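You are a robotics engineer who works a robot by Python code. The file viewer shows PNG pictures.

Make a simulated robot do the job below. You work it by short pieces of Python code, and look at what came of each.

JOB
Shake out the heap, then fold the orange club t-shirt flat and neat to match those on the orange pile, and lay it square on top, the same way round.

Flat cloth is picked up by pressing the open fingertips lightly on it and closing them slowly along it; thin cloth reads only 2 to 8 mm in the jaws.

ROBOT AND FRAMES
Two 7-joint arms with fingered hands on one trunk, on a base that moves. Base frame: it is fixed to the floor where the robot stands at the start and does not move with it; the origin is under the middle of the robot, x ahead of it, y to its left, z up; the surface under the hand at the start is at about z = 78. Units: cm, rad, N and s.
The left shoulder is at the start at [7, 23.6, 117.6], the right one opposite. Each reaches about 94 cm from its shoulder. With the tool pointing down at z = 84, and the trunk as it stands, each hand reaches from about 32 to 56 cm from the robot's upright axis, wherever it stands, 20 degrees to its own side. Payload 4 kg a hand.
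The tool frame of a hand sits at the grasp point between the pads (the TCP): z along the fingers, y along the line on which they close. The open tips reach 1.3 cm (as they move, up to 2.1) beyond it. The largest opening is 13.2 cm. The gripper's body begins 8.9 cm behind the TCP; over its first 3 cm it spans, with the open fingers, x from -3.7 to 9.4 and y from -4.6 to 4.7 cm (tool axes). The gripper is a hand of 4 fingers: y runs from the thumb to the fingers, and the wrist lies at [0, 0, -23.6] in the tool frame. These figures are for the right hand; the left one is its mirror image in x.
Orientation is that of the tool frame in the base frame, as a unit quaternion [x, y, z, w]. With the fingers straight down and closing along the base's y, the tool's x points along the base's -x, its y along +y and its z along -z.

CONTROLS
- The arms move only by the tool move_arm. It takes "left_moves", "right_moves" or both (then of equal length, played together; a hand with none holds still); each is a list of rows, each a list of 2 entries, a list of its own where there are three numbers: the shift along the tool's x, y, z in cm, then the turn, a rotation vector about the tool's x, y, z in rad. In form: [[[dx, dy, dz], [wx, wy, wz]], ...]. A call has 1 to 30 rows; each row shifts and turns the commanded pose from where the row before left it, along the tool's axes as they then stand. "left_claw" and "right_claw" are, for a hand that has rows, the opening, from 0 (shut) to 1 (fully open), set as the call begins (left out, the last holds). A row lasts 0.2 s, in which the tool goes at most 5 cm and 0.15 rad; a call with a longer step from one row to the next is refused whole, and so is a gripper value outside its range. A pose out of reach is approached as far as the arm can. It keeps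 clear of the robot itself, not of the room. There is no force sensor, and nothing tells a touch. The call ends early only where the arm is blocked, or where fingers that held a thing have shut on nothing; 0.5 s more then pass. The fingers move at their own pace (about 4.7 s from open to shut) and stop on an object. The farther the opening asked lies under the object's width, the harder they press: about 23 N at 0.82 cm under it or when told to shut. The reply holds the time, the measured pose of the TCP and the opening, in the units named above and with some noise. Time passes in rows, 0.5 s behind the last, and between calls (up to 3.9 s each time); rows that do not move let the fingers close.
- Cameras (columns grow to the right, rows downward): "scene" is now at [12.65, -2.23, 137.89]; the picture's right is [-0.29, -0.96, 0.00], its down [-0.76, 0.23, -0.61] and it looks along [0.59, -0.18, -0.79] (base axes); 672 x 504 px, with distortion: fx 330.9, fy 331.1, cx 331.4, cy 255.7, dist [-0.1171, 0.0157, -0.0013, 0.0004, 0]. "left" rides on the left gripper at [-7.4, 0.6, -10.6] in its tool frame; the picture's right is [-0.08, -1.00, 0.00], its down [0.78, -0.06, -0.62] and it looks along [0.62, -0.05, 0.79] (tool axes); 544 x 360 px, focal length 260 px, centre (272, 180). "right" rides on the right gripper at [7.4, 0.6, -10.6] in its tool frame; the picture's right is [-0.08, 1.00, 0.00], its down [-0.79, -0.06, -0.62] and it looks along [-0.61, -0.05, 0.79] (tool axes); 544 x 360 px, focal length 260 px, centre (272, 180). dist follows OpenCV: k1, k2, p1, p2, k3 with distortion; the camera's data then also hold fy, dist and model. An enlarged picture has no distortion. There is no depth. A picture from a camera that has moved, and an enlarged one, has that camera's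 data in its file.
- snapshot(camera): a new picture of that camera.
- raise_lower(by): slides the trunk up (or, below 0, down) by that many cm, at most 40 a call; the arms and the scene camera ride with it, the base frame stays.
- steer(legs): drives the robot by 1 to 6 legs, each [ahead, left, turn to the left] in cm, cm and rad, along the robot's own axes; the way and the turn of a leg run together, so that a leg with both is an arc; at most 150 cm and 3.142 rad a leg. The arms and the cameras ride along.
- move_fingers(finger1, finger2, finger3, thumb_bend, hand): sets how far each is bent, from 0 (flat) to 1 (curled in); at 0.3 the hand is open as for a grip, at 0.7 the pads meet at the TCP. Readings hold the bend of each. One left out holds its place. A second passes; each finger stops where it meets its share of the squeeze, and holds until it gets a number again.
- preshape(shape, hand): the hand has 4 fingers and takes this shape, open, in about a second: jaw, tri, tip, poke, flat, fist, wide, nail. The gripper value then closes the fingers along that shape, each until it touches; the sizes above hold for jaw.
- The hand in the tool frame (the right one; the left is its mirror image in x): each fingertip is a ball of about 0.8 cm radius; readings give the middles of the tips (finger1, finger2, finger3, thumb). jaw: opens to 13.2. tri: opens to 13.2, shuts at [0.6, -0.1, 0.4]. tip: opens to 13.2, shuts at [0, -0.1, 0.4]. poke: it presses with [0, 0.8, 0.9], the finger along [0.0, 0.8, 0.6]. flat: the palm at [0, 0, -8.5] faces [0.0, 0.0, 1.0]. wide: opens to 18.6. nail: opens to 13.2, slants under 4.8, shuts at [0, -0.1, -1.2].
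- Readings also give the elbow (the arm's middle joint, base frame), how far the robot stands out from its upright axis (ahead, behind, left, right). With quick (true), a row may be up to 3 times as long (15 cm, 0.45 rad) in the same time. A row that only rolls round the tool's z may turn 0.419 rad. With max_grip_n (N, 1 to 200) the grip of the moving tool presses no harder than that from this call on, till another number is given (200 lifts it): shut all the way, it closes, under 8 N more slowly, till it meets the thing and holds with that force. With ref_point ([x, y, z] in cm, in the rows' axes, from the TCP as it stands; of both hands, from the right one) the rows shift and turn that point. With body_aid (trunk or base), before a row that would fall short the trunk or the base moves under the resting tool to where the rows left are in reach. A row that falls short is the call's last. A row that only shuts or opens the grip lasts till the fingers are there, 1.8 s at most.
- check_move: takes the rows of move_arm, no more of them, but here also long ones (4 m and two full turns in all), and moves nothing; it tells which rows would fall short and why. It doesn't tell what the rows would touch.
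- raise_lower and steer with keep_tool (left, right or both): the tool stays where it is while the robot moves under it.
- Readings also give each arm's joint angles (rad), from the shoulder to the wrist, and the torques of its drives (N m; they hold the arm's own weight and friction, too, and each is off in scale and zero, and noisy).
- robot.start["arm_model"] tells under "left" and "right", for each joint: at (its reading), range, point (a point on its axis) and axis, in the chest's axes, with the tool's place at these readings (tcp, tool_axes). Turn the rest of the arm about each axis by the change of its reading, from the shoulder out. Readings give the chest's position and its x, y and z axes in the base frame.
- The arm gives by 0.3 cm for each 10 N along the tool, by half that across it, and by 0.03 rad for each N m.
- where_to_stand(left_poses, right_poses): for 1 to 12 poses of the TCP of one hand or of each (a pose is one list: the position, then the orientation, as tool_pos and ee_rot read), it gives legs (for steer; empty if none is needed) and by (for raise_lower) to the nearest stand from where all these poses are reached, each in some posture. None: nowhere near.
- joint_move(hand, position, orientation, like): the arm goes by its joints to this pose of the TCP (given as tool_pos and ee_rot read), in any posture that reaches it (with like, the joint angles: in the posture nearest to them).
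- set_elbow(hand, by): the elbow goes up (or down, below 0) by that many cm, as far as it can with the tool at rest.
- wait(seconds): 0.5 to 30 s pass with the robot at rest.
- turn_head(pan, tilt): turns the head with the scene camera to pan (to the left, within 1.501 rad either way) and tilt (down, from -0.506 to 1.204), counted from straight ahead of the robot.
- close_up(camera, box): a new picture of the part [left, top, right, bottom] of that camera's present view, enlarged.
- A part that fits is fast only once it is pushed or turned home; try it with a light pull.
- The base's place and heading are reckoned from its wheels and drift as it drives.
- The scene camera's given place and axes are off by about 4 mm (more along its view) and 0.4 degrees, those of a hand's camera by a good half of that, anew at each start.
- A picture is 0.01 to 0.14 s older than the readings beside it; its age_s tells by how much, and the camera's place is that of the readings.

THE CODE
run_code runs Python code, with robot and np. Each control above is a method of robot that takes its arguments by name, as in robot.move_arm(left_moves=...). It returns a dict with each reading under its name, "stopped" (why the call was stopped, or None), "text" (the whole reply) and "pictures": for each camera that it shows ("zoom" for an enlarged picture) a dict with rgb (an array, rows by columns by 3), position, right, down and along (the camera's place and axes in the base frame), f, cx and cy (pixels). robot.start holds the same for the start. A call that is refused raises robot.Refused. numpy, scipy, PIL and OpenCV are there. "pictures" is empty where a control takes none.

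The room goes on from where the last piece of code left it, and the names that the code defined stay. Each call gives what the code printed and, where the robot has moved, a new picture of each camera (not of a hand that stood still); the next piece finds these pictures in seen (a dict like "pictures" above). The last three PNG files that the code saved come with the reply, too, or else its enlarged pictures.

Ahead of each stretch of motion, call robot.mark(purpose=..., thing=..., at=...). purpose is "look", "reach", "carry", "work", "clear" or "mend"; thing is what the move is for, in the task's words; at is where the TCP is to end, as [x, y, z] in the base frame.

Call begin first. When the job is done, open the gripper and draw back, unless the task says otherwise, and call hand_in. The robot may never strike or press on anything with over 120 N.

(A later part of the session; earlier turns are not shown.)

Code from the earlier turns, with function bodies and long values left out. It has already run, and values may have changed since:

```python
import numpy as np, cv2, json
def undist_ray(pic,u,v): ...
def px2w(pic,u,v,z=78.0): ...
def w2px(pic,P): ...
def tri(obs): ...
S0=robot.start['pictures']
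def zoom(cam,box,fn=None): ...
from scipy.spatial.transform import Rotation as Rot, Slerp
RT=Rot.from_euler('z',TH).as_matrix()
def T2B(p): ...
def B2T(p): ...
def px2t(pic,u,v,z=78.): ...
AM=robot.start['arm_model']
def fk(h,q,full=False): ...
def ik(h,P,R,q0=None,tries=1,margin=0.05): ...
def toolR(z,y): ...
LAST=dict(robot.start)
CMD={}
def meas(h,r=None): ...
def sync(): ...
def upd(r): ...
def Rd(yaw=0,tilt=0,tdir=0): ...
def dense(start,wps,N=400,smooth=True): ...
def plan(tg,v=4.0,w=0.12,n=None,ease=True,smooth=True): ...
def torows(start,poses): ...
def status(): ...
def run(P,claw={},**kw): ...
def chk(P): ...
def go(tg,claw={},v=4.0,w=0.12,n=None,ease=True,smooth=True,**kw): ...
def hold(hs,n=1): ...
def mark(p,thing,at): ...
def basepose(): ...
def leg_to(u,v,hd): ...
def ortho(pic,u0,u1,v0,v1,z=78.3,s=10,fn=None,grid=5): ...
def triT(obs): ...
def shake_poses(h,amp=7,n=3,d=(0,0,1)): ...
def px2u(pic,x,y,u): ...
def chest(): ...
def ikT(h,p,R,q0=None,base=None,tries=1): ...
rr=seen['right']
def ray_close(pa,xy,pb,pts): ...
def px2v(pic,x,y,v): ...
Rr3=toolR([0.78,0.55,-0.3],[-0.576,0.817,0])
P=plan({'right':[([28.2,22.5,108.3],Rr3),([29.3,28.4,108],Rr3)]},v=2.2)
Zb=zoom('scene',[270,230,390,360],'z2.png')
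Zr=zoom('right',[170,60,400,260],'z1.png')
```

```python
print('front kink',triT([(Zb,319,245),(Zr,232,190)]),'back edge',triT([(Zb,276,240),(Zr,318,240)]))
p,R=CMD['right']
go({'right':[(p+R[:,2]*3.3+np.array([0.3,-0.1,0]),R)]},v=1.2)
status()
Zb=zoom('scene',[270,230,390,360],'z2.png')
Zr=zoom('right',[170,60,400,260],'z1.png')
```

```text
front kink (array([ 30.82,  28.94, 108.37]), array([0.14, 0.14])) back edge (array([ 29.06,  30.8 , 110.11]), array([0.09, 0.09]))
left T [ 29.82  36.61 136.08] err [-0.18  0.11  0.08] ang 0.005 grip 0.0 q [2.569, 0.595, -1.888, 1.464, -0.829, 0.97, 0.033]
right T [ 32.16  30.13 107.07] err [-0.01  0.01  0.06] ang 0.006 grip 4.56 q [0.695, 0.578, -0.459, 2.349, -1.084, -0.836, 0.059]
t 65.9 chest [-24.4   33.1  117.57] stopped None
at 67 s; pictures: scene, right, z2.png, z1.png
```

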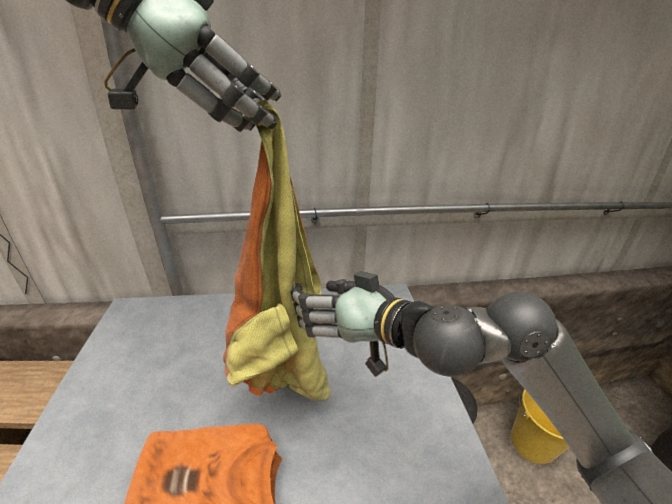

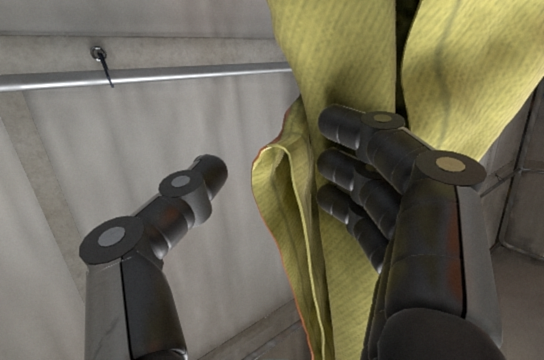

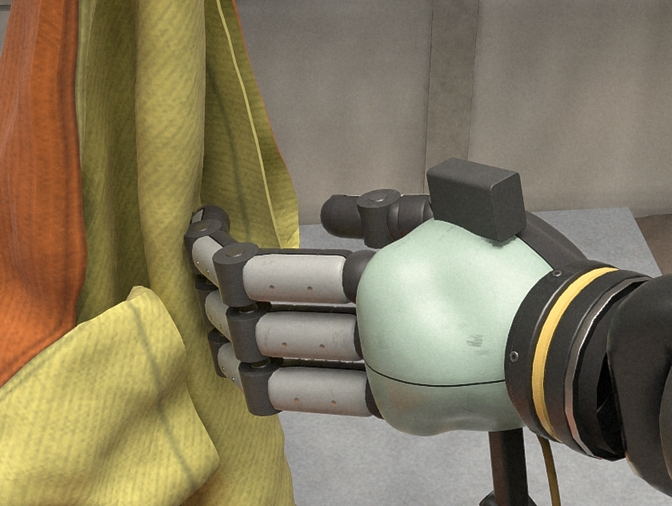

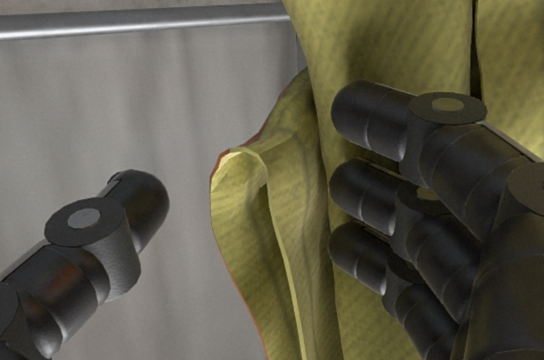

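```python
def inTool(h,Pt):
    p,R=meas(h); return R.T@(np.array(Pt)-p)
for n,a,b in [('front kink',(298,215),(210,205)),('front kink2',(298,225),(211,195)),('back edge',(272,225),(283,270)),('back edge',(264,170),(295,330)),('back edge',(272,225),(275,230))]:
    Pt,e=triT([(Zb,*a),(Zr,*b)]); print(n,Pt,e,inTool('right',Pt))
o,d=undist_ray(Zr,240,150); o=B2T(o); d=d@RT
for t in (10,11,12,13,14,15): print(t,o+t*d,inTool('right',o+t*d))
```

```text
front kink [ 33.66  29.7  107.75] [0.04 0.04] [-0.95 -1.22  0.72]
front kink2 [ 33.47  29.7  107.38] [0.07 0.07] [-0.54 -1.11  0.69]
back edge [ 31.27  30.75 109.27] [0.25 0.25] [-1.99  1.02 -1.01]
back edge [ 31.57  31.12 111.7 ] [0.08 0.08] [-4.44  1.16 -1.31]
back edge [ 32.11  30.91 108.47] [0.02 0.02] [-1.46  0.67 -0.03]
10 [ 30.06  28.62 105.39] [ 2.38 -0.01 -1.96]
11 [ 30.89  29.14 105.6 ] [ 1.89 -0.07 -1.09]
12 [ 31.71  29.66 105.81] [ 1.39 -0.12 -0.22]
13 [ 32.54  30.18 106.02] [ 0.89 -0.18  0.64]
14 [ 33.37  30.7  106.24] [ 0.4  -0.24  1.51]
15 [ 34.2   31.22 106.45] [-0.1  -0.29  2.37]
at 67 s; pictures: none, as the robot has not moved
```

```python
p,R=CMD['right']
go({'right':[(p+np.array([2.2,0.1,-0.5]),R)]},claw={'right':0.19},n=4)
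status()
Zb=zoom('scene',[270,230,390,360],'z2.png')
Zr=zoom('right',[170,60,400,260],'z1.png')
```

```text
left T [ 29.81  36.6  136.08] err [-0.19  0.1   0.08] ang 0.005 grip 0.0 q [2.569, 0.595, -1.888, 1.464, -0.829, 0.97, 0.033]
right T [ 34.3   30.26 106.51] err [-0.07  0.05 -0.  ] ang 0.008 grip 2.58 q [0.679, 0.557, -0.459, 2.276, -1.012, -0.817, -0.052]
t 69.6 chest [-24.41  33.11 117.57] stopped None
at 71 s; pictures: scene, right, z2.png, z1.png
```

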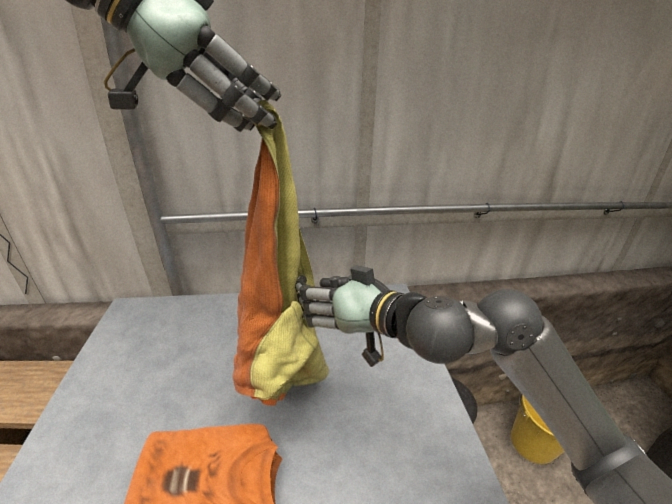

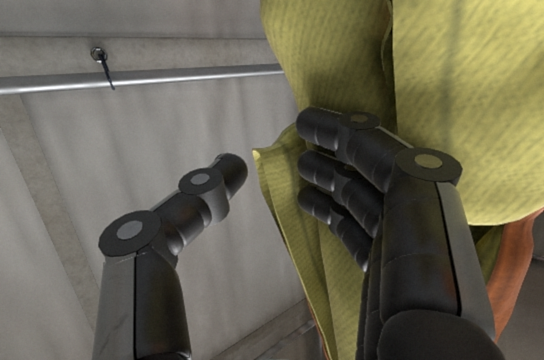

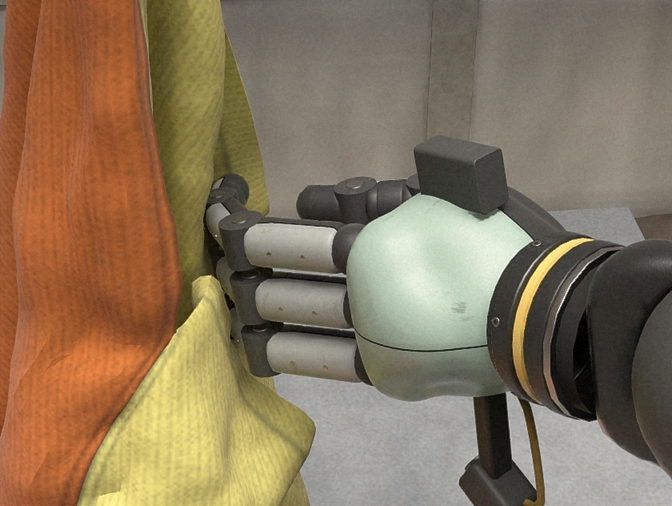

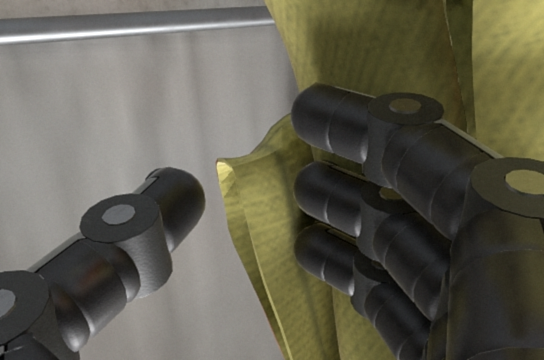

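```python
for n,a,b in [('edge',(269,190),(232,240)),('edge',(269,190),(222,200)),('edge',(258,150),(250,290)),('edge',(258,150),(240,260)),('edge',(240,85),(280,355))]:
    Pt,e=triT([(Zb,*a),(Zr,*b)]); print(n,Pt,e,inTool('right',Pt))
for px in [(220,160),(250,158),(290,118)]:
  o,d=undist_ray(Zr,*px); o=B2T(o); d=d@RT
  for t in (13,14,15,16,17,18): print(px,t,o+t*d,inTool('right',o+t*d),round(np.linalg.norm(o+t*d-meas('left')[0]),1),w2px(Zb,T2B(o+t*d))[0])
Zc=zoom('scene',[285,255,350,320],'z2.png')
Zr2=zoom('right',[200,90,360,220],'z1.png')
```

```text
edge [ 35.33  30.56 108.21] [0.41 0.41] [-1.93 -0.35  0.45]
edge [ 36.39  30.72 107.32] [0.2 0.2] [-1.37 -0.84  1.63]
edge [ 35.43  31.04 110.24] [0.33 0.33] [-3.97 -0.02  0.18]
edge [ 36.31  31.14 109.57] [0.19 0.19] [-3.57 -0.44  1.11]
edge [ 35.48  31.87 113.4 ] [0.1 0.1] [-7.14  0.65 -0.29]
(220, 160) 13 [ 34.96  29.78 105.71] [ 0.69 -0.77  0.49] 31.6 [295.98 233.91]
(220, 160) 14 [ 35.81  30.26 105.93] [ 0.18 -0.87  1.34] 31.4 [284.05 219.12]
(220, 160) 15 [ 36.65  30.74 106.16] [-0.33 -0.97  2.2 ] 31.2 [272.34 204.61]
(220, 160) 16 [ 37.5   31.22 106.39] [-0.85 -1.07  3.05] 31.1 [260.86 190.38]
(220, 160) 17 [ 38.35  31.7  106.61] [-1.36 -1.17  3.9 ] 31.1 [249.59 176.42]
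(220, 160) 18 [ 39.19  32.18 106.84] [-1.87 -1.27  4.76] 31.0 [238.54 162.72]
(250, 158) 13 [ 34.52  30.49 105.72] [0.66 0.05 0.54] 31.3 [280.87 240.6 ]
(250, 158) 14 [ 35.34  31.02 105.95] [0.15 0.02 1.39] 31.1 [267.82 226.14]
(250, 158) 15 [ 36.15  31.56 106.18] [-0.37 -0.02  2.25] 31.0 [255.02 211.94]
(250, 158) 16 [ 36.96  32.09 106.4 ] [-0.88 -0.06  3.11] 30.9 [242.44 197.99]
(250, 158) 17 [ 37.78  32.63 106.63] [-1.39 -0.09  3.97] 30.8 [230.09 184.3 ]
(250, 158) 18 [ 38.59  33.16 106.86] [-1.91 -0.13  4.82] 30.7 [217.95 170.84]
(290, 118) 13 [ 34.    31.53 104.74] [1.54 1.21 1.01] 32.0 [258.64 266.75]
(290, 118) 14 [ 34.77  32.15 104.89] [1.1  1.26 1.91] 31.9 [244.1  254.04]
(290, 118) 15 [ 35.55  32.76 105.04] [0.65 1.31 2.8 ] 31.8 [229.82 241.55]
(290, 118) 16 [ 36.32  33.38 105.19] [0.21 1.36 3.69] 31.7 [215.8 229.3]
(290, 118) 17 [ 37.09  33.99 105.35] [-0.24  1.42  4.59] 31.7 [202.03 217.26]
(290, 118) 18 [ 37.87  34.61 105.5 ] [-0.68  1.47  5.48] 31.7 [188.51 205.43]
at 71 s; pictures: z2.png, z1.png
```

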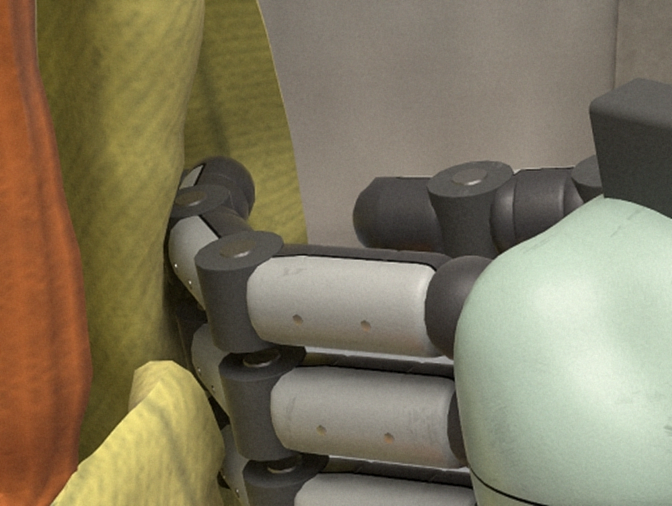

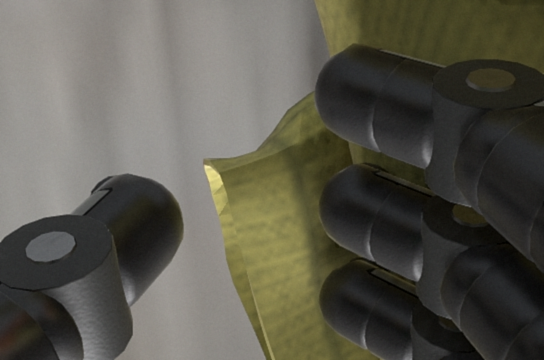

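```python
p,R=CMD['right']; F0=p+R[:,1]*2.1+R[:,2]*0.5; F1=F0+np.array([0.2,0.4,0.8])
poses=[]; N=9
for i in range(1,N+1):
    s=i/N; Ri=Rot.from_euler('z',48*s,degrees=True).as_matrix()@R
    yo=2.1+0.95*min(1,i/4)
    poses.append((F0+(F1-F0)*s-Ri[:,1]*yo-Ri[:,2]*0.5,Ri))
P={'right':poses}; print(chk(P), poses[-1][0])
mark('reach','second hem corner of the orange t-shirt',poses[-1][0])
run(P,claw={'right':0.34}); status()
Zb=zoom('scene',[270,230,390,360],'z2.png')
Zr=zoom('right',[170,60,400,260],'z1.png')
```

```text
every row is in reach
right fingertips at the last pose, as now bent (base frame): [[71.0, 2.3, 105.0], [70.8, 2.9, 107.2], [70.9, 3.6, 109.4], [75.1, 3.3, 107.3]] [ 36.72  31.77 107.31]
left T [ 29.82  36.59 136.08] err [-0.18  0.09  0.08] ang 0.005 grip 0.0 q [2.571, 0.597, -1.888, 1.468, -0.829, 0.969, 0.035]
right T [ 36.68  31.72 107.41] err [-0.04 -0.05  0.1 ] ang 0.005 grip 4.45 q [1.011, 0.567, -0.553, 1.562, -1.222, 0.305, -0.642]
t 73.6 chest [-24.35  33.07 117.59] stopped None
at 74 s; pictures: scene, right, z2.png, z1.png
```

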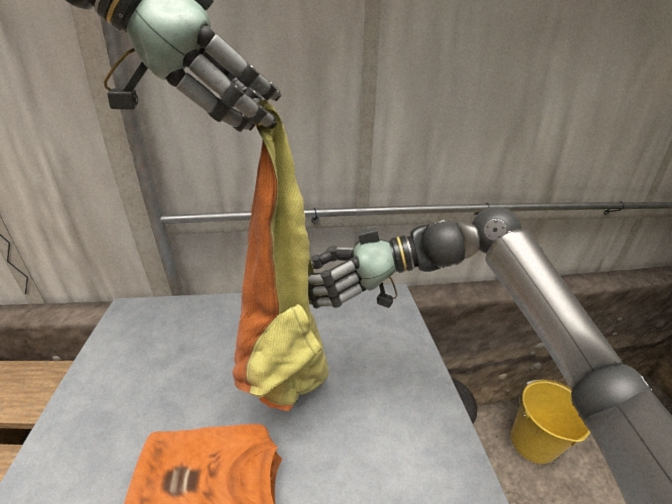

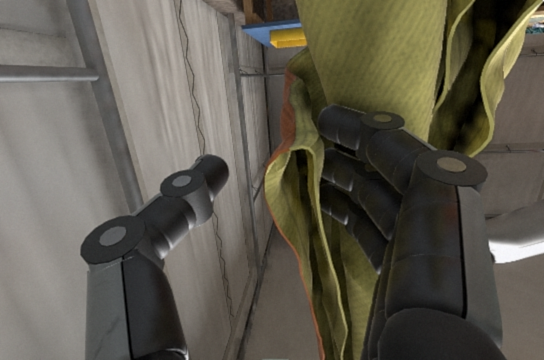

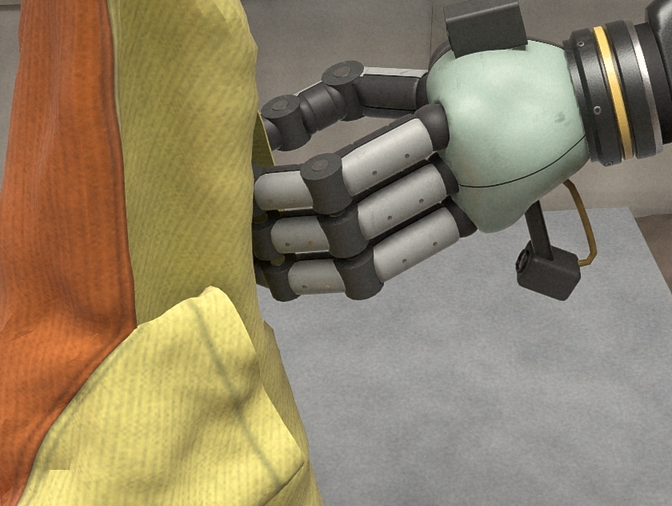

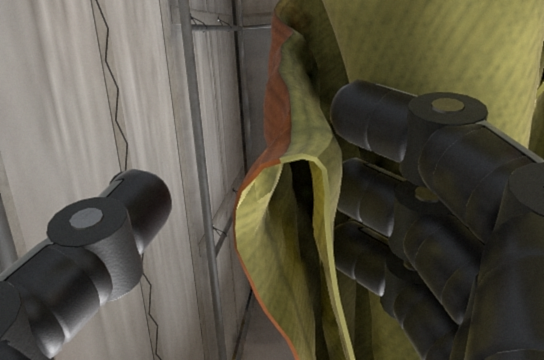

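```python
p,R=CMD['right']
go({'right':[(p+R[:,1]*1.0+R[:,0]*0.3,R)]},claw={'right':0.0},n=8,ease=False)
status(); print(LAST['right_fingertips'])
Zr=zoom('right',[170,60,400,260],'z1.png')
```

```text
left T [ 29.83  36.6  136.09] err [-0.17  0.1   0.09] ang 0.005 grip 0.0 q [2.569, 0.595, -1.888, 1.466, -0.829, 0.97, 0.035]
right T [ 35.63  31.84 107.09] err [-0.09  0.04  0.07] ang 0.003 grip 0.0 q [0.977, 0.579, -0.539, 1.614, -1.213, 0.291, -0.62]
t 76.5 chest [-24.36  33.08 117.59] stopped None
[[2.3, 1.0, 0.58], [-0.03, 0.83, 0.71], [-2.28, 0.63, 0.61], [-0.07, -0.99, 0.38]]
at 77 s; pictures: scene, right, z1.png
```

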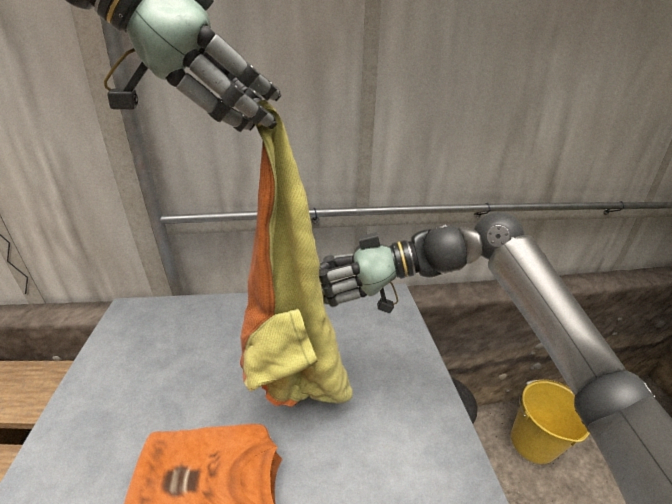

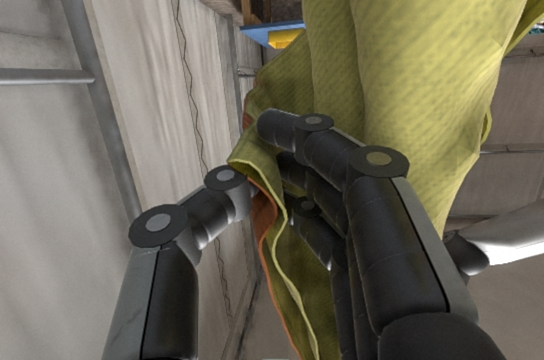

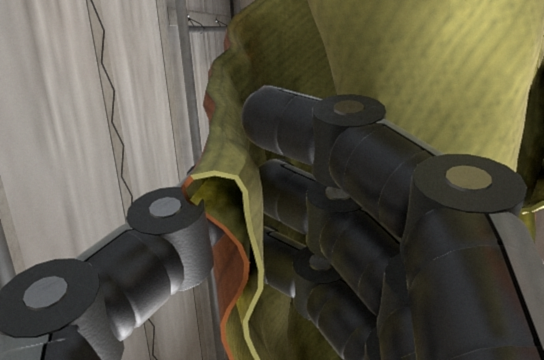

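```python
pl,Rl=CMD['left']; pr,Rr=CMD['right']
RlS=toolR([0.35,-0.5,-0.8],[-1,0,0]); RrS=toolR([0.35,0.5,-0.8],[-1,0,0])
plS=np.array([31,47,131.]); prS=np.array([31,18,131.])
def pair_path(pl1,pr1,Rl1,Rr1,N,dmid=None):
    pl,Rl=CMD['left']; pr,Rr=CMD['right']
    c0=(pl+pr)/2; c1=(np.array(pl1)+pr1)/2; d0=pl-pr; d1=np.array(pl1)-pr1
    L0,L1=np.linalg.norm(d0),np.linalg.norm(d1); ax=np.cross(d0/L0,d1/L1); an=np.arctan2(np.linalg.norm(ax),d0@d1/L0/L1); ax=ax/max(np.linalg.norm(ax),1e-9)
    sp=np.ones(N); sp[0]=sp[-1]=0.35; sp[1]=sp[-2]=0.75; S=np.cumsum(sp)/sp.sum(); S[-1]=1
    sl=Slerp([0,1],Rot.from_matrix([Rl,Rl1])); sr=Slerp([0,1],Rot.from_matrix([Rr,Rr1]))
    out={'left':[],'right':[]}
    for s in S:
        L=L0+(L1-L0)*s-(dmid or 0)*np.sin(np.pi*s); d=Rot.from_rotvec(ax*an*s).apply(d0/L0)*L; c=c0+(c1-c0)*s
        out['left'].append((c+d/2,sl(s).as_matrix())); out['right'].append((c-d/2,sr(s).as_matrix()))
    return out
P=pair_path(plS,prS,RlS,RrS,15,1.5)
print(chk(P))
print(ikT('right',prS,RrS),ikT('right',prS,RrS,q0=AM['right']['at']))
```

```text
every row is in reach
left fingertips at the last pose, as now bent (base frame): [[64.4, 18.6, 130.3], [63.1, 15.3, 129.9], [65.3, 14.8, 132.6], [64.1, 16.2, 131.0]]
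right fingertips at the last pose, as now bent (base frame): [[71.5, -14.0, 130.1], [69.4, -11.6, 130.0], [71.0, -10.1, 132.6], [70.6, -12.0, 131.0]]
(np.float64(7.197332658978943e-05), array([ 2.43,  0.73, -1.63,  1.5 , -1.42,  0.67, -0.44])) (np.float64(0.0004985622131914938), array([ 2.75,  0.69, -2.16,  1.6 , -0.95,  0.88, -0.22]))
at 80 s; pictures: scene
```

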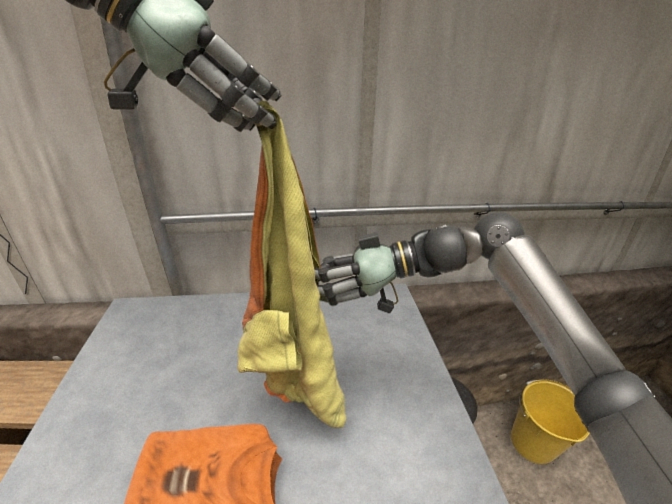

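```python
mark('work','orange t-shirt',prS)
run(P); status(); print(LAST['left_fingertips'],LAST['right_fingertips'])
```

```text
left T [ 30.83  47.04 131.11] err [-0.17  0.04  0.11] ang 0.003 grip 0.0 q [2.681, 0.702, -2.016, 1.593, -1.072, 0.829, -0.25]
right T [ 31.02  17.95 131.06] err [ 0.02 -0.05  0.06] ang 0.003 grip 0.0 q [2.402, 0.735, -1.569, 1.492, -1.459, 0.648, -0.449]
t 83.6 chest [-24.43  33.1  117.52] stopped None
[[-2.29, -1.18, -0.03], [0.03, 1.53, 1.03], [2.23, -1.12, -0.03], [0.02, 0.0, 0.21]] [[2.24, -0.72, -0.12], [0.03, 1.42, 0.87], [-2.33, -1.12, 0.06], [0.05, -0.08, 0.03]]
at 84 s; pictures: scene, right, left
```

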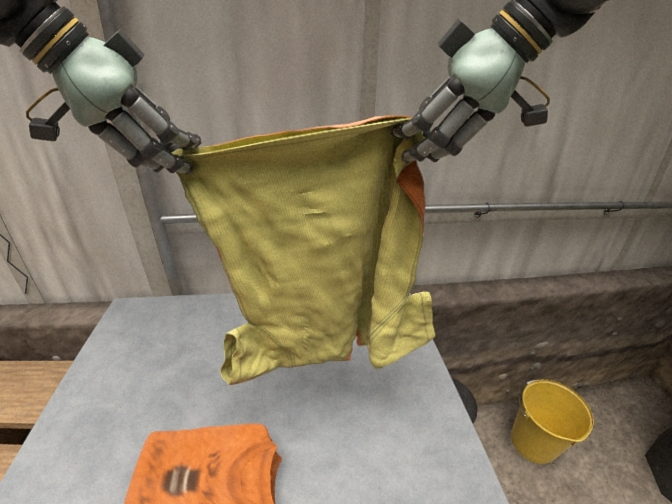

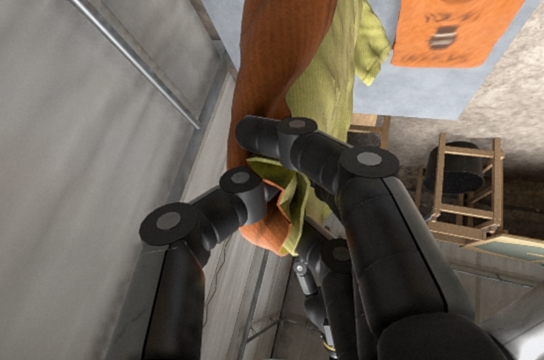

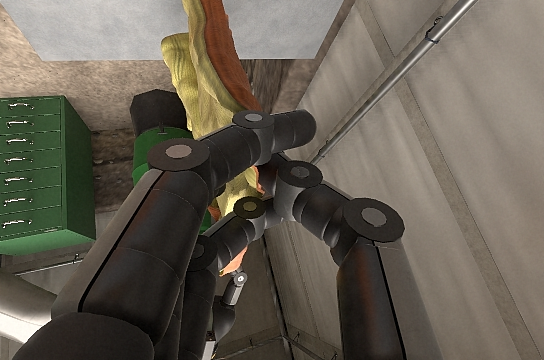

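```python
Za=zoom('scene',[160,100,460,400],'z1.png')
Zb=zoom('scene',[350,100,460,230],'z2.png')
Zc=zoom('scene',[150,120,240,210],'z3.png')
s=seen['scene']
for n,p in dict(Lcorner=(178,152),Rtop=(408,118),Larmpit=(247,322),Lsl1=(226,335),Lsl2=(230,384),Lsh=(277,366),neck=(350,359),Rsh=(374,367),Rsl1=(434,338),Rsl2=(430,292),Rarmpit=(410,293)).items(): print(n,px2u(s,*p,31))
```

```text
Lcorner [ 31.    46.91 131.1 ]
Rtop [ 31.    18.68 134.35]
Larmpit [ 31.    42.13 103.07]
Lsl1 [ 31.    46.09 100.36]
Lsl2 [31.   47.76 87.19]
Lsh [31.   38.24 91.66]
neck [31.   24.6  92.14]
Rsh [31.   19.79 89.22]
Rsl1 [31.    8.86 95.87]
Rsl2 [ 31.    11.59 106.99]
Rarmpit [ 31.    15.07 107.08]
at 87 s; pictures: z1.png, z2.png, z3.png
```

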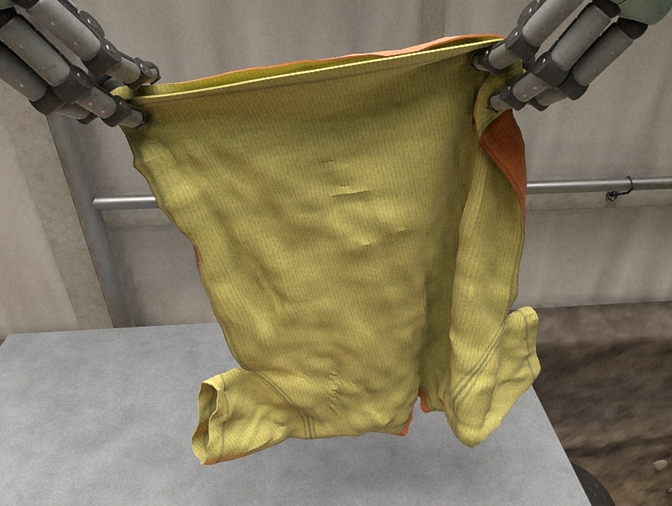

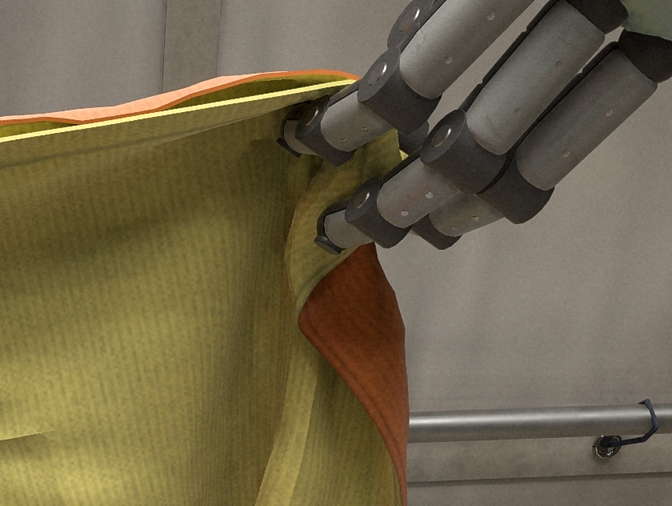

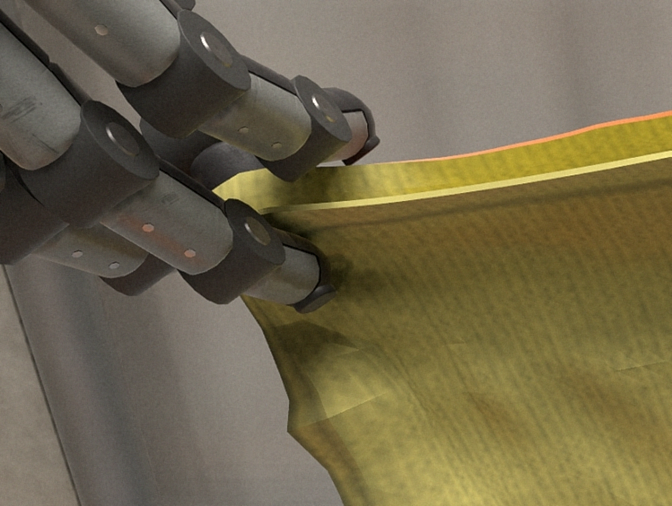

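```python
def layposes(uc,vc,tR0=45,tR1=35,aL0=0.6,aL1=0.35,tL0=0,tL1=15,K=5):
    out=[]
    for s in np.linspace(0,1,K):
        v=vc+2-44*s; z=124-43.5*s
        tR=np.radians(tR0+(tR1-tR0)*s); tL=np.radians(tL0+(tL1-tL0)*s); aL=aL0+(aL1-aL0)*s
        out.append(((np.array([uc+14.5,v,z]),toolR([aL,np.tan(tL),-1],[0,1,0])),(np.array([uc-14.5,v,z]),toolR([0.1,np.tan(tR),-1],[0,1,0]))))
    return out
def evalpath(ps,base,verbose=False):
    ql=AM['left']['at']; qr=AM['right']['at']; el=[];er=[]
    for L,R in ps:
        a,ql=ikT('left',*L,q0=ql,base=base); b,qr=ikT('right',*R,q0=qr,base=base); el.append(a); er.append(b)
        if verbose: print(round(a,1),ql,round(b,1),qr)
    return np.round(el,1),np.round(er,1)
for uc,vc in [(46,80),(48,72)]:
  for base in [(-12,55,0,127),(-12,55,15,127),(-17,58,0,127),(-17,58,15,127),(-10,52,0,117.6),(-10,55,10,122)]:
    print(uc,vc,base,*evalpath(layposes(uc,vc),base))
```

```text
46 80 (-12, 55, 0, 127) [0.  0.  0.  0.2 8.6] [0. 0. 0. 0. 0.]
46 80 (-12, 55, 15, 127) [ 0.   0.   0.6  7.2 15.5] [0. 0. 0. 0. 0.]
46 80 (-17, 58, 0, 127) [ 0.   0.   0.   4.5 12.9] [0. 0. 0. 0. 0.]
46 80 (-17, 58, 15, 127) [ 0.   0.2  4.7 11.3 19.8] [0. 0. 0. 0. 0.]
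46 80 (-10, 52, 0, 117.6) [0. 0. 0. 0. 5.] [0. 0. 0. 0. 0.]
46 80 (-10, 55, 10, 122) [ 0.   0.   0.   4.3 11.8] [0. 0. 0. 0. 0.]
48 72 (-12, 55, 0, 127) [ 0.   0.   0.   5.1 14.1] [0. 0. 0. 0. 0.]
48 72 (-12, 55, 15, 127) [ 0.   0.2  5.5 12.5 21.2] [0. 0. 0. 0. 0.]
48 72 (-17, 58, 0, 127) [ 0.   0.   3.4  9.4 18.4] [0. 0. 0. 0. 0.]
48 72 (-17, 58, 15, 127) [ 1.   4.3  9.3 16.6 25.5] [0. 0. 0. 0. 0.]
48 72 (-10, 52, 0, 117.6) [ 0.   0.   0.   2.8 10.6] [0. 0. 0. 0. 0.]
48 72 (-10, 55, 10, 122) [ 0.   0.   2.7  9.5 17.5] [0. 0. 0. 0. 0.]
at 87 s; pictures: none, as the robot has not moved
```

```python
for uc,vc in [(45,81),(46,78)]:
  for base in [(-10,48,0,122),(-10,48,-10,122),(-8,46,0,122),(-8,50,-10,122),(-10,50,-5,117.6)]:
    print(uc,vc,base,*evalpath(layposes(uc,vc,tL1=5,aL1=0.4),base))
evalpath(layposes(45,81,tL1=5,aL1=0.4),(-9,48,0,122),True)
# base outline from the first left-camera picture
for p in [(232,98),(232,138),(262,168),(338,158),(362,128),(369,100),(356,79)]:
    print(p,[px2w(S0['left'],*p,z)[:2] for z in (20,27)])
```

```text
45 81 (-10, 48, 0, 122) [0. 0. 0. 0. 0.] [0. 0. 0. 0. 0.]
45 81 (-10, 48, -10, 122) [0. 0. 0. 0. 0.] [0. 0. 0. 0. 0.]
45 81 (-8, 46, 0, 122) [0. 0. 0. 0. 0.] [0. 0. 0. 0. 0.]
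45 81 (-8, 50, -10, 122) [0. 0. 0. 0. 0.] [0. 0. 0. 0. 0.]
45 81 (-10, 50, -5, 117.6) [0. 0. 0. 0. 0.] [0. 0. 0. 0. 0.]
46 78 (-10, 48, 0, 122) [0.  0.  0.  0.  1.3] [0. 0. 0. 0. 0.]
46 78 (-10, 48, -10, 122) [0. 0. 0. 0. 0.] [0. 0. 0. 0. 0.]
46 78 (-8, 46, 0, 122) [0. 0. 0. 0. 0.] [0. 0. 0. 0. 0.]
46 78 (-8, 50, -10, 122) [0. 0. 0. 0. 0.] [0. 0. 0. 0. 0.]
46 78 (-10, 50, -5, 117.6) [0. 0. 0. 0. 0.] [0. 0. 0. 0. 0.]
0.0 [ 2.58  0.62 -2.43  1.4  -1.07  0.47 -2.41] 0.0 [ 2.21 -0.14 -1.52  1.47 -0.76  0.34  1.99]
0.0 [ 2.41  0.52 -2.34  1.61 -0.98  0.26 -2.09] 0.0 [ 2.06  0.15 -1.63  1.92 -0.71  0.13  1.97]
0.0 [ 2.18  0.29 -2.28  1.58 -0.94  0.12 -1.86] 0.0 [ 1.92  0.41 -1.8   2.19 -0.65 -0.04  1.79]
0.0 [ 1.93 -0.02 -2.27  1.32 -0.93  0.09 -1.74] 0.0 [ 1.76  0.69 -2.03  2.29 -0.56 -0.14  1.43]
0.0 [ 1.34 -0.35 -1.58  0.43 -1.17 -0.46 -2.43] 0.0 [ 1.58  0.94 -2.21  2.19 -0.44 -0.12  0.98]
(232, 98) [array([ 9.46, 26.24]), array([12.1, 25.4])]
(232, 138) [array([-7.56, 26.41]), array([-3.67, 25.56])]
(262, 168) [array([-21.79,  13.04]), array([-16.88,  13.16])]
(338, 158) [array([-13.75, -20.06]), array([ -9.42, -17.54])]
(362, 128) [array([  1.3 , -26.36]), array([  4.54, -23.39])]
(369, 100) [array([ 12.92, -25.59]), array([ 15.32, -22.67])]
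(356, 79) [array([ 20.11, -18.48]), array([ 21.99, -16.08])]
at 87 s; pictures: none, as the robot has not moved
```

```python
mark('carry','orange t-shirt',[45.5,33,135])
upd(robot.raise_lower(by=4.5))
lg=leg_to(-10,48,0); print(lg)
r=upd(robot.steer(legs=[lg])); sync(); print(basepose(), r['stopped'])
status()
```

```text
[14.714133297346176, 14.69895114347848, -0.0023431849967201768]
(np.float64(-10.000133522495032), np.float64(48.054158295950536), np.float64(-0.09492850712188772)) None
left T [ 45.79  61.9  135.54] err [0. 0. 0.] ang 0.000 grip 0.0 q [2.684, 0.703, -2.021, 1.597, -1.065, 0.829, -0.246]
right T [ 45.92  32.87 135.52] err [0. 0. 0.] ang 0.000 grip 0.0 q [2.407, 0.73, -1.576, 1.492, -1.463, 0.649, -0.449]
t 90.7 chest [ -9.47  47.94 122.07] stopped None
at 91 s; pictures: scene, right, left
```

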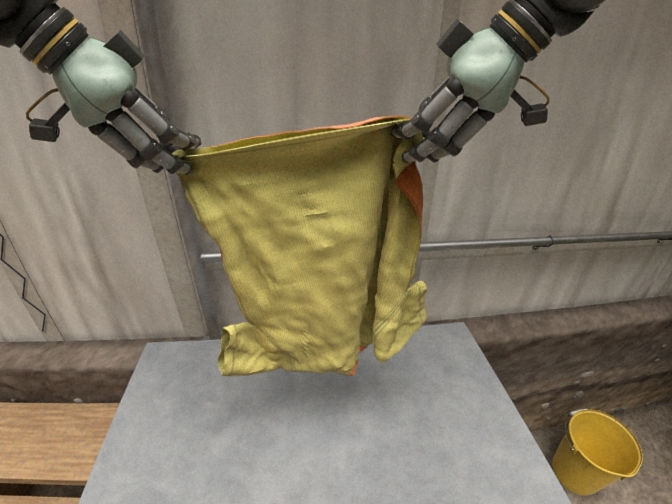

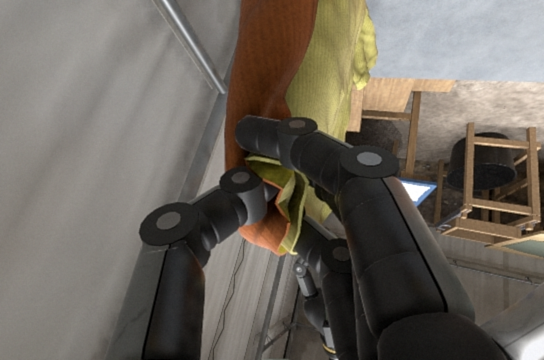

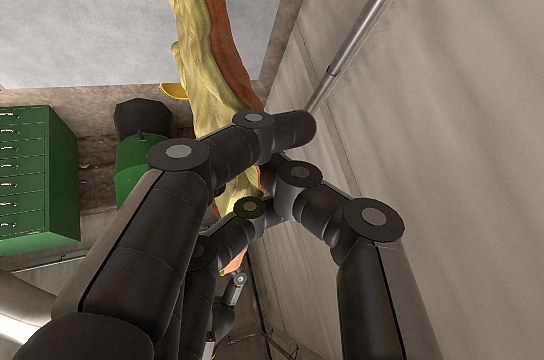

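```python
RlS=toolR([0.65,-0.2,-0.75],[-1,0,0]); RrS=toolR([0.65,-0.02,-0.75],[-1,0,0])
plS=np.array([47,62.2,131.]); prS=np.array([47,32.8,129.3])
P=plan({'left':[(plS,RlS)],'right':[(prS,RrS)]},v=2.5)
d=np.array([0.55,0,0.83])
sh={h:[] for h in P}
for h in P:
    p,R=P[h][-1]
    for i in range(2): sh[h]+=[(p+d*8,R),(p-d*2,R)]
    sh[h].append((p,R))
print(chk(P)); print(chk({h:P[h]+sh[h] for h in P}))
```

```text
every row is in reach
left fingertips at the last pose, as now bent (base frame): [[76.5, 37.0, 131.2], [75.9, 34.0, 129.3], [77.6, 32.7, 132.3], [76.4, 34.5, 130.9]]
right fingertips at the last pose, as now bent (base frame): [[83.7, 3.7, 129.9], [82.3, 5.7, 127.7], [83.0, 8.3, 129.9], [82.9, 5.9, 129.3]]
every row is in reach
left fingertips at the last pose, as now bent (base frame): [[76.5, 37.0, 131.2], [75.9, 34.0, 129.3], [77.6, 32.7, 132.3], [76.4, 34.5, 130.9]]
right fingertips at the last pose, as now bent (base frame): [[83.7, 3.7, 129.9], [82.3, 5.7, 127.7], [83.0, 8.3, 129.9], [82.9, 5.9, 129.3]]
at 95 s; pictures: scene
```

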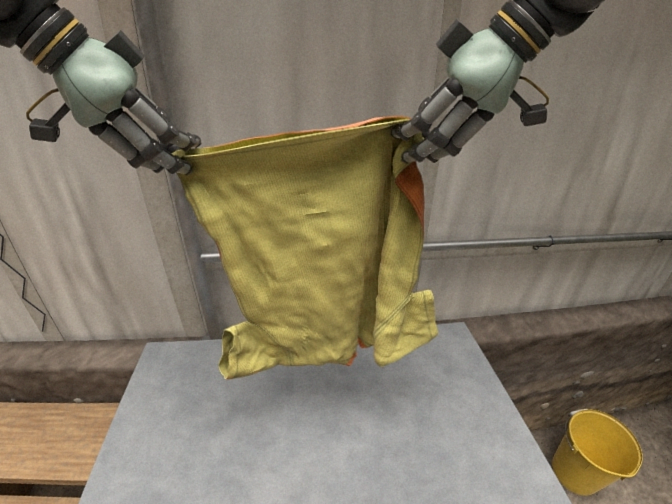

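```python
mark('work','orange t-shirt',prS)
run(P)
run(sh,quick=True)
status(); print(LAST['left_fingertips'],LAST['right_fingertips'])
```

```text
left T [ 46.82  62.19 131.08] err [-0.18 -0.01  0.08] ang 0.006 grip 0.0 q [2.635, 0.709, -1.876, 1.913, -1.218, 0.298, -0.171]
right T [ 46.71  32.8  129.35] err [-0.29  0.    0.05] ang 0.002 grip 0.0 q [2.71, 0.539, -1.99, 1.923, -1.286, 0.271, -0.243]
t 99.9 chest [ -9.57  47.91 122.06] stopped None
[[-2.29, -1.18, -0.03], [0.03, 1.53, 1.03], [2.17, -1.09, -0.13], [-0.06, 0.0, 0.11]] [[2.24, -0.72, -0.12], [0.03, 1.42, 0.87], [-2.33, -1.12, 0.06], [0.02, -0.03, 0.02]]
at 100 s; pictures: scene, right, left
```

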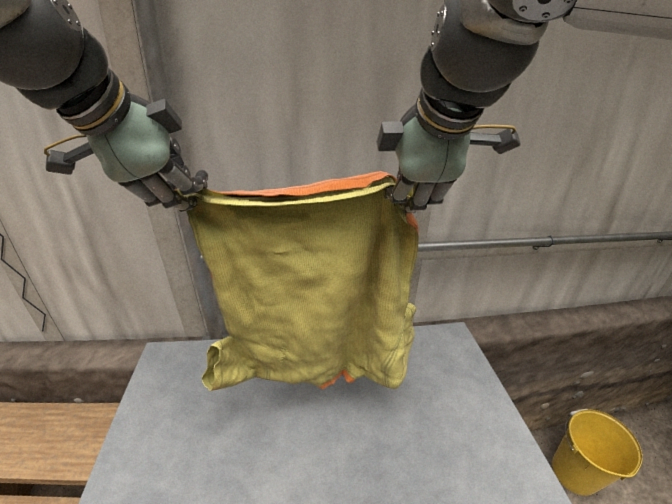

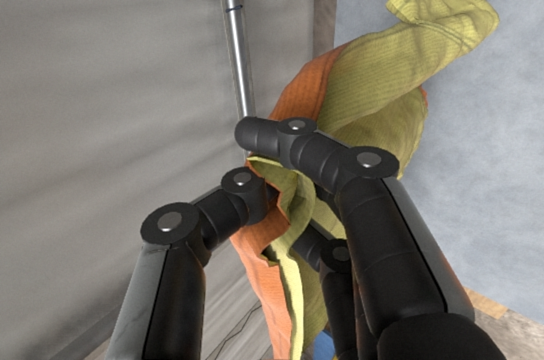

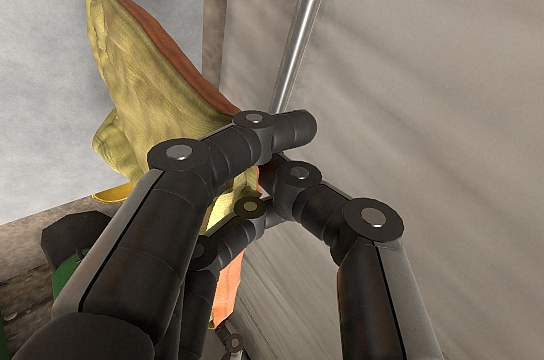

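```python
Za=zoom('scene',[170,150,460,410],'z1.png')
Zr=zoom('right',[230,0,520,260],'z2.png')
```

```text
at 102 s; pictures: z1.png, z2.png
```

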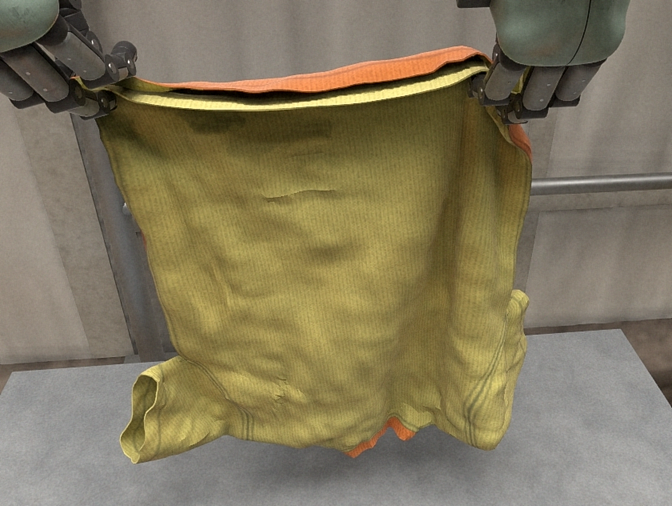

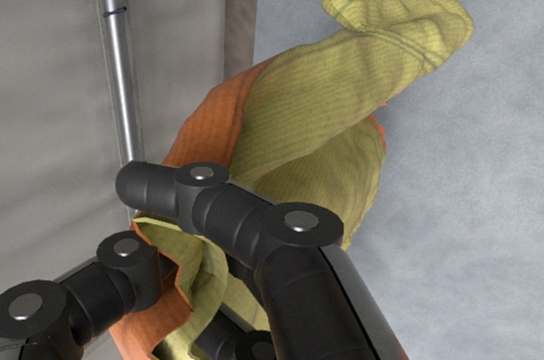

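```python
uc=45.0; HW=14.8
RlA=toolR([0.6,0,-1],[0,1,0]); RrA=toolR([0.0,0.9,-1],[0,1,0])
RlB=toolR([0.4,0.15,-1],[0,1,0]); RrB=toolR([-0.05,0.7,-1],[0,1,0])
PA=pair_path(np.array([uc+HW,85,128.]),np.array([uc-HW,85,126.5]),RlA,RrA,22,0.5)
print(chk(PA))
def laypath(N=22):
    sp=np.ones(N); sp[0]=sp[-1]=0.35; sp[1]=sp[-2]=0.75; S=np.cumsum(sp)/sp.sum(); S[-1]=1
    sl=Slerp([0,1],Rot.from_matrix([RlA,RlB])); sr=Slerp([0,1],Rot.from_matrix([RrA,RrB]))
    out={'left':[],'right':[]}
    for s in S:
        b=2.0*np.sin(np.pi*s)
        v=85-46.5*s-b; z=128-46.8*s+b
        out['left'].append((np.array([uc+HW,v,z]),sl(s).as_matrix()))
        out['right'].append((np.array([uc-HW,v+1.5*s,z-1.5*(1-s)]),sr(s).as_matrix()))
    return out
PB=laypath()
print(chk({h:PA[h]+PB[h] for h in PA}))
for h in PA:
    rw=np.array(torows(CMD[h],PA[h]+PB[h])); print(np.linalg.norm(rw[:,0],axis=1).max(),np.linalg.norm(rw[:,1],axis=1).max())
```

```text
every row is in reach
left fingertips at the last pose, as now bent (base frame): [[85.9, 58.9, 129.3], [84.0, 61.1, 127.2], [82.1, 58.0, 126.9], [83.8, 59.5, 127.9]]
right fingertips at the last pose, as now bent (base frame): [[52.7, 52.0, 126.2], [54.5, 54.7, 126.8], [57.3, 52.8, 125.8], [54.8, 53.1, 126.6]]
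every row is in reach
left fingertips at the last pose, as now bent (base frame): [[96.4, 13.6, 82.0], [94.0, 15.9, 80.5], [92.2, 12.7, 80.3], [94.1, 14.3, 81.1]]
right fingertips at the last pose, as now bent (base frame): [[62.6, 8.1, 81.0], [64.4, 10.8, 81.3], [67.1, 8.8, 80.5], [64.7, 9.2, 81.2]]
3.2950216059810407 0.0860294013846205
3.190961227258205 0.10094558302607415
at 102 s; pictures: scene
```

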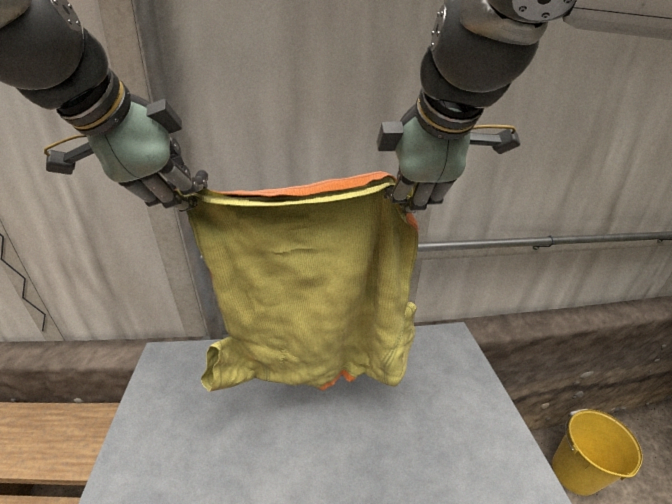

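```python
mark('carry','orange t-shirt',PB['right'][-1][0])
run(PA)
upd(robot.turn_head(pan=0.25,tilt=0.95))
status()
```

```text
left T [ 59.69  84.85 128.05] err [-0.11 -0.15  0.05] ang 0.003 grip 0.0 q [2.548, 0.592, -2.337, 1.197, -1.22, 0.513, -2.58]
right T [ 29.92  85.13 126.63] err [-0.28  0.13  0.13] ang 0.003 grip 0.0 q [2.168, -0.276, -1.353, 1.176, -1.014, 0.449, 1.845]
t 109.1 chest [ -9.5   48.13 122.  ] stopped None
at 109 s; pictures: scene, right, left
```

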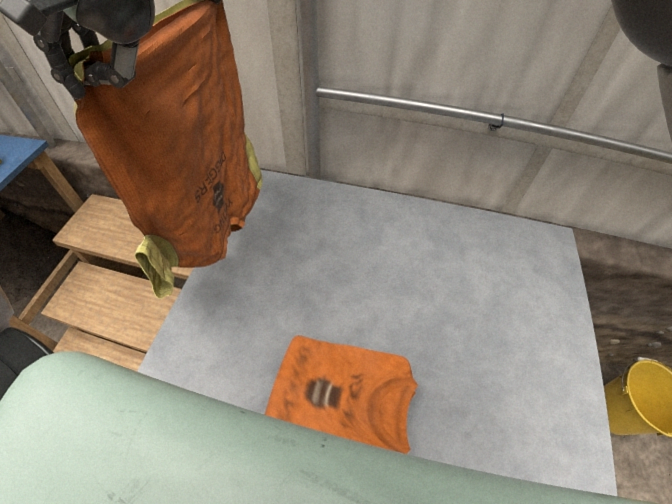

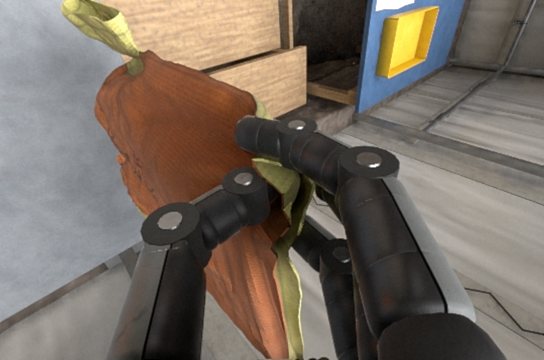

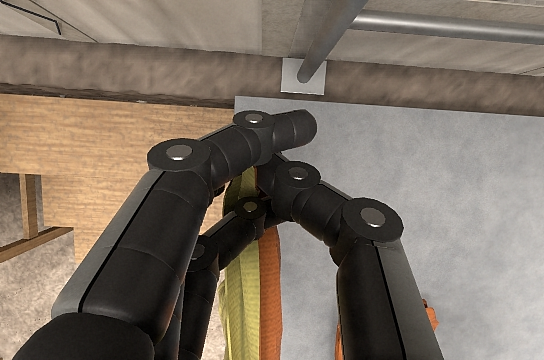

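```python
Za=zoom('scene',[70,100,300,320],'z1.png')
s=seen['scene']; rr=seen['right']
print([px2t(s,*p) for p in [(574,228),(262,169),(139,370)]])
print('sleeve tip',triT([(s,163,297),(rr,62,8)]),'armpit',triT([(s,143,236),(rr,147,52)]),'collar',triT([(s,228,245),(rr,120,160)]))
```

```text
[array([72.03, -0.35, 78.  ]), array([72.2, 88.9, 78. ]), array([10.1 , 91.46, 78.  ])]
sleeve tip (array([22.45, 84.94, 91.35]), array([1.26, 1.26])) armpit (array([28.23, 89.69, 99.39]), array([0.28, 0.28])) collar (array([44.46, 83.8 , 82.66]), array([3.39, 3.39]))
at 110 s; pictures: z1.png
```

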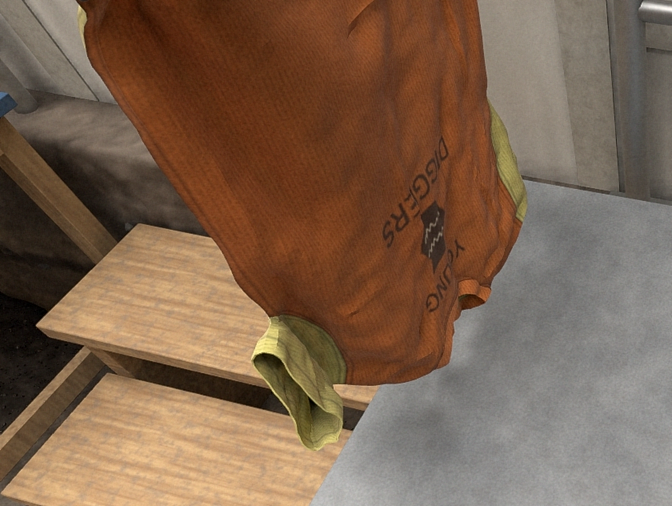

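```python
mark('carry','orange t-shirt',PB['right'][-1][0])
run(PB)
status(); print(LAST['left_fingertips'],LAST['right_fingertips'])
```

```text
!! time: 115.8
left_tool_pos: [93.76, 15.82, 83.64]
left_ee_rot: [-0.119, 0.971, 0.087, 0.186]
left_grip_width: 0.0
left_shape: jaw
left_bend: [0.78, 0.64, 0.78, 0.7]
left_fingertips: [[-2.29, -1.18, -0.03], [0.03, 1.53, 1.03], [2.17, -1.09, -0.13], [0.02, 0.08, 0.14]]
left_joint angles: [1.482, -0.396, -1.922, 0.463, -1.215, -0.152, -2.213]
left_joint torques: [23.31, -0.19, 3.11, -1.99, 0.53, -0.58, 0.09]
left_elbow: [59.1, 23.6, 118.31]
left hand out of reach, approached as far as the arm can: row 21 (row 21: joint 2 at its end (1 is at the shoulder); short by 2.0 cm and 0.0 rad)
right_tool_pos: [64.6, 9.93, 82.08]
right_ee_rot: [-0.1, 0.947, 0.3, -0.056]
right_grip_width: 0.0
right_shape: jaw
right_bend: [0.77, 0.65, 0.78, 0.73]
right_fingertips: [[2.24, -0.72, -0.12], [0.03, 1.42, 0.87], [-2.33, -1.12, 0.06], [0.04, 0.15, -0.04]]
right_joint angles: [1.361, 0.929, -1.812, 2.115, -0.74, 0.003, 1.077]
right_joint torques: [12.79, 1.27, 8.64, 3.4, 0.9, 0.49, -0.16]
right_elbow: [63.71, -33.82, 116.5]
left joints allow a turn about the tool's z of: [1.047, -6.283]
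right joints allow a turn about the tool's z of: [1.92, -4.189]
trunk travel left (down, up): [-70.0, 24.0]
robot x, y, heading: [23.87, 8.27, 0.22]
stands out: [74.0, 29.0, 31.0, 57.0]
chest position: [24.47, 8.01, 122.06]
chest axes: [[0.9757, 0.2193, -0.0039], [-0.2193, 0.9757, 0.0017], [0.0042, -0.0008, 1.0]]
head pan, tilt: [0.251, 0.948]
Traceback (most recent call last):
  File "code51", line 3, in <module>
    run(PB)
    ~~~^^^^
  File "code9", line 71, in run
    raise RuntimeError('move stopped')
RuntimeError: move stopped
at 116 s; pictures: scene, right, left
```

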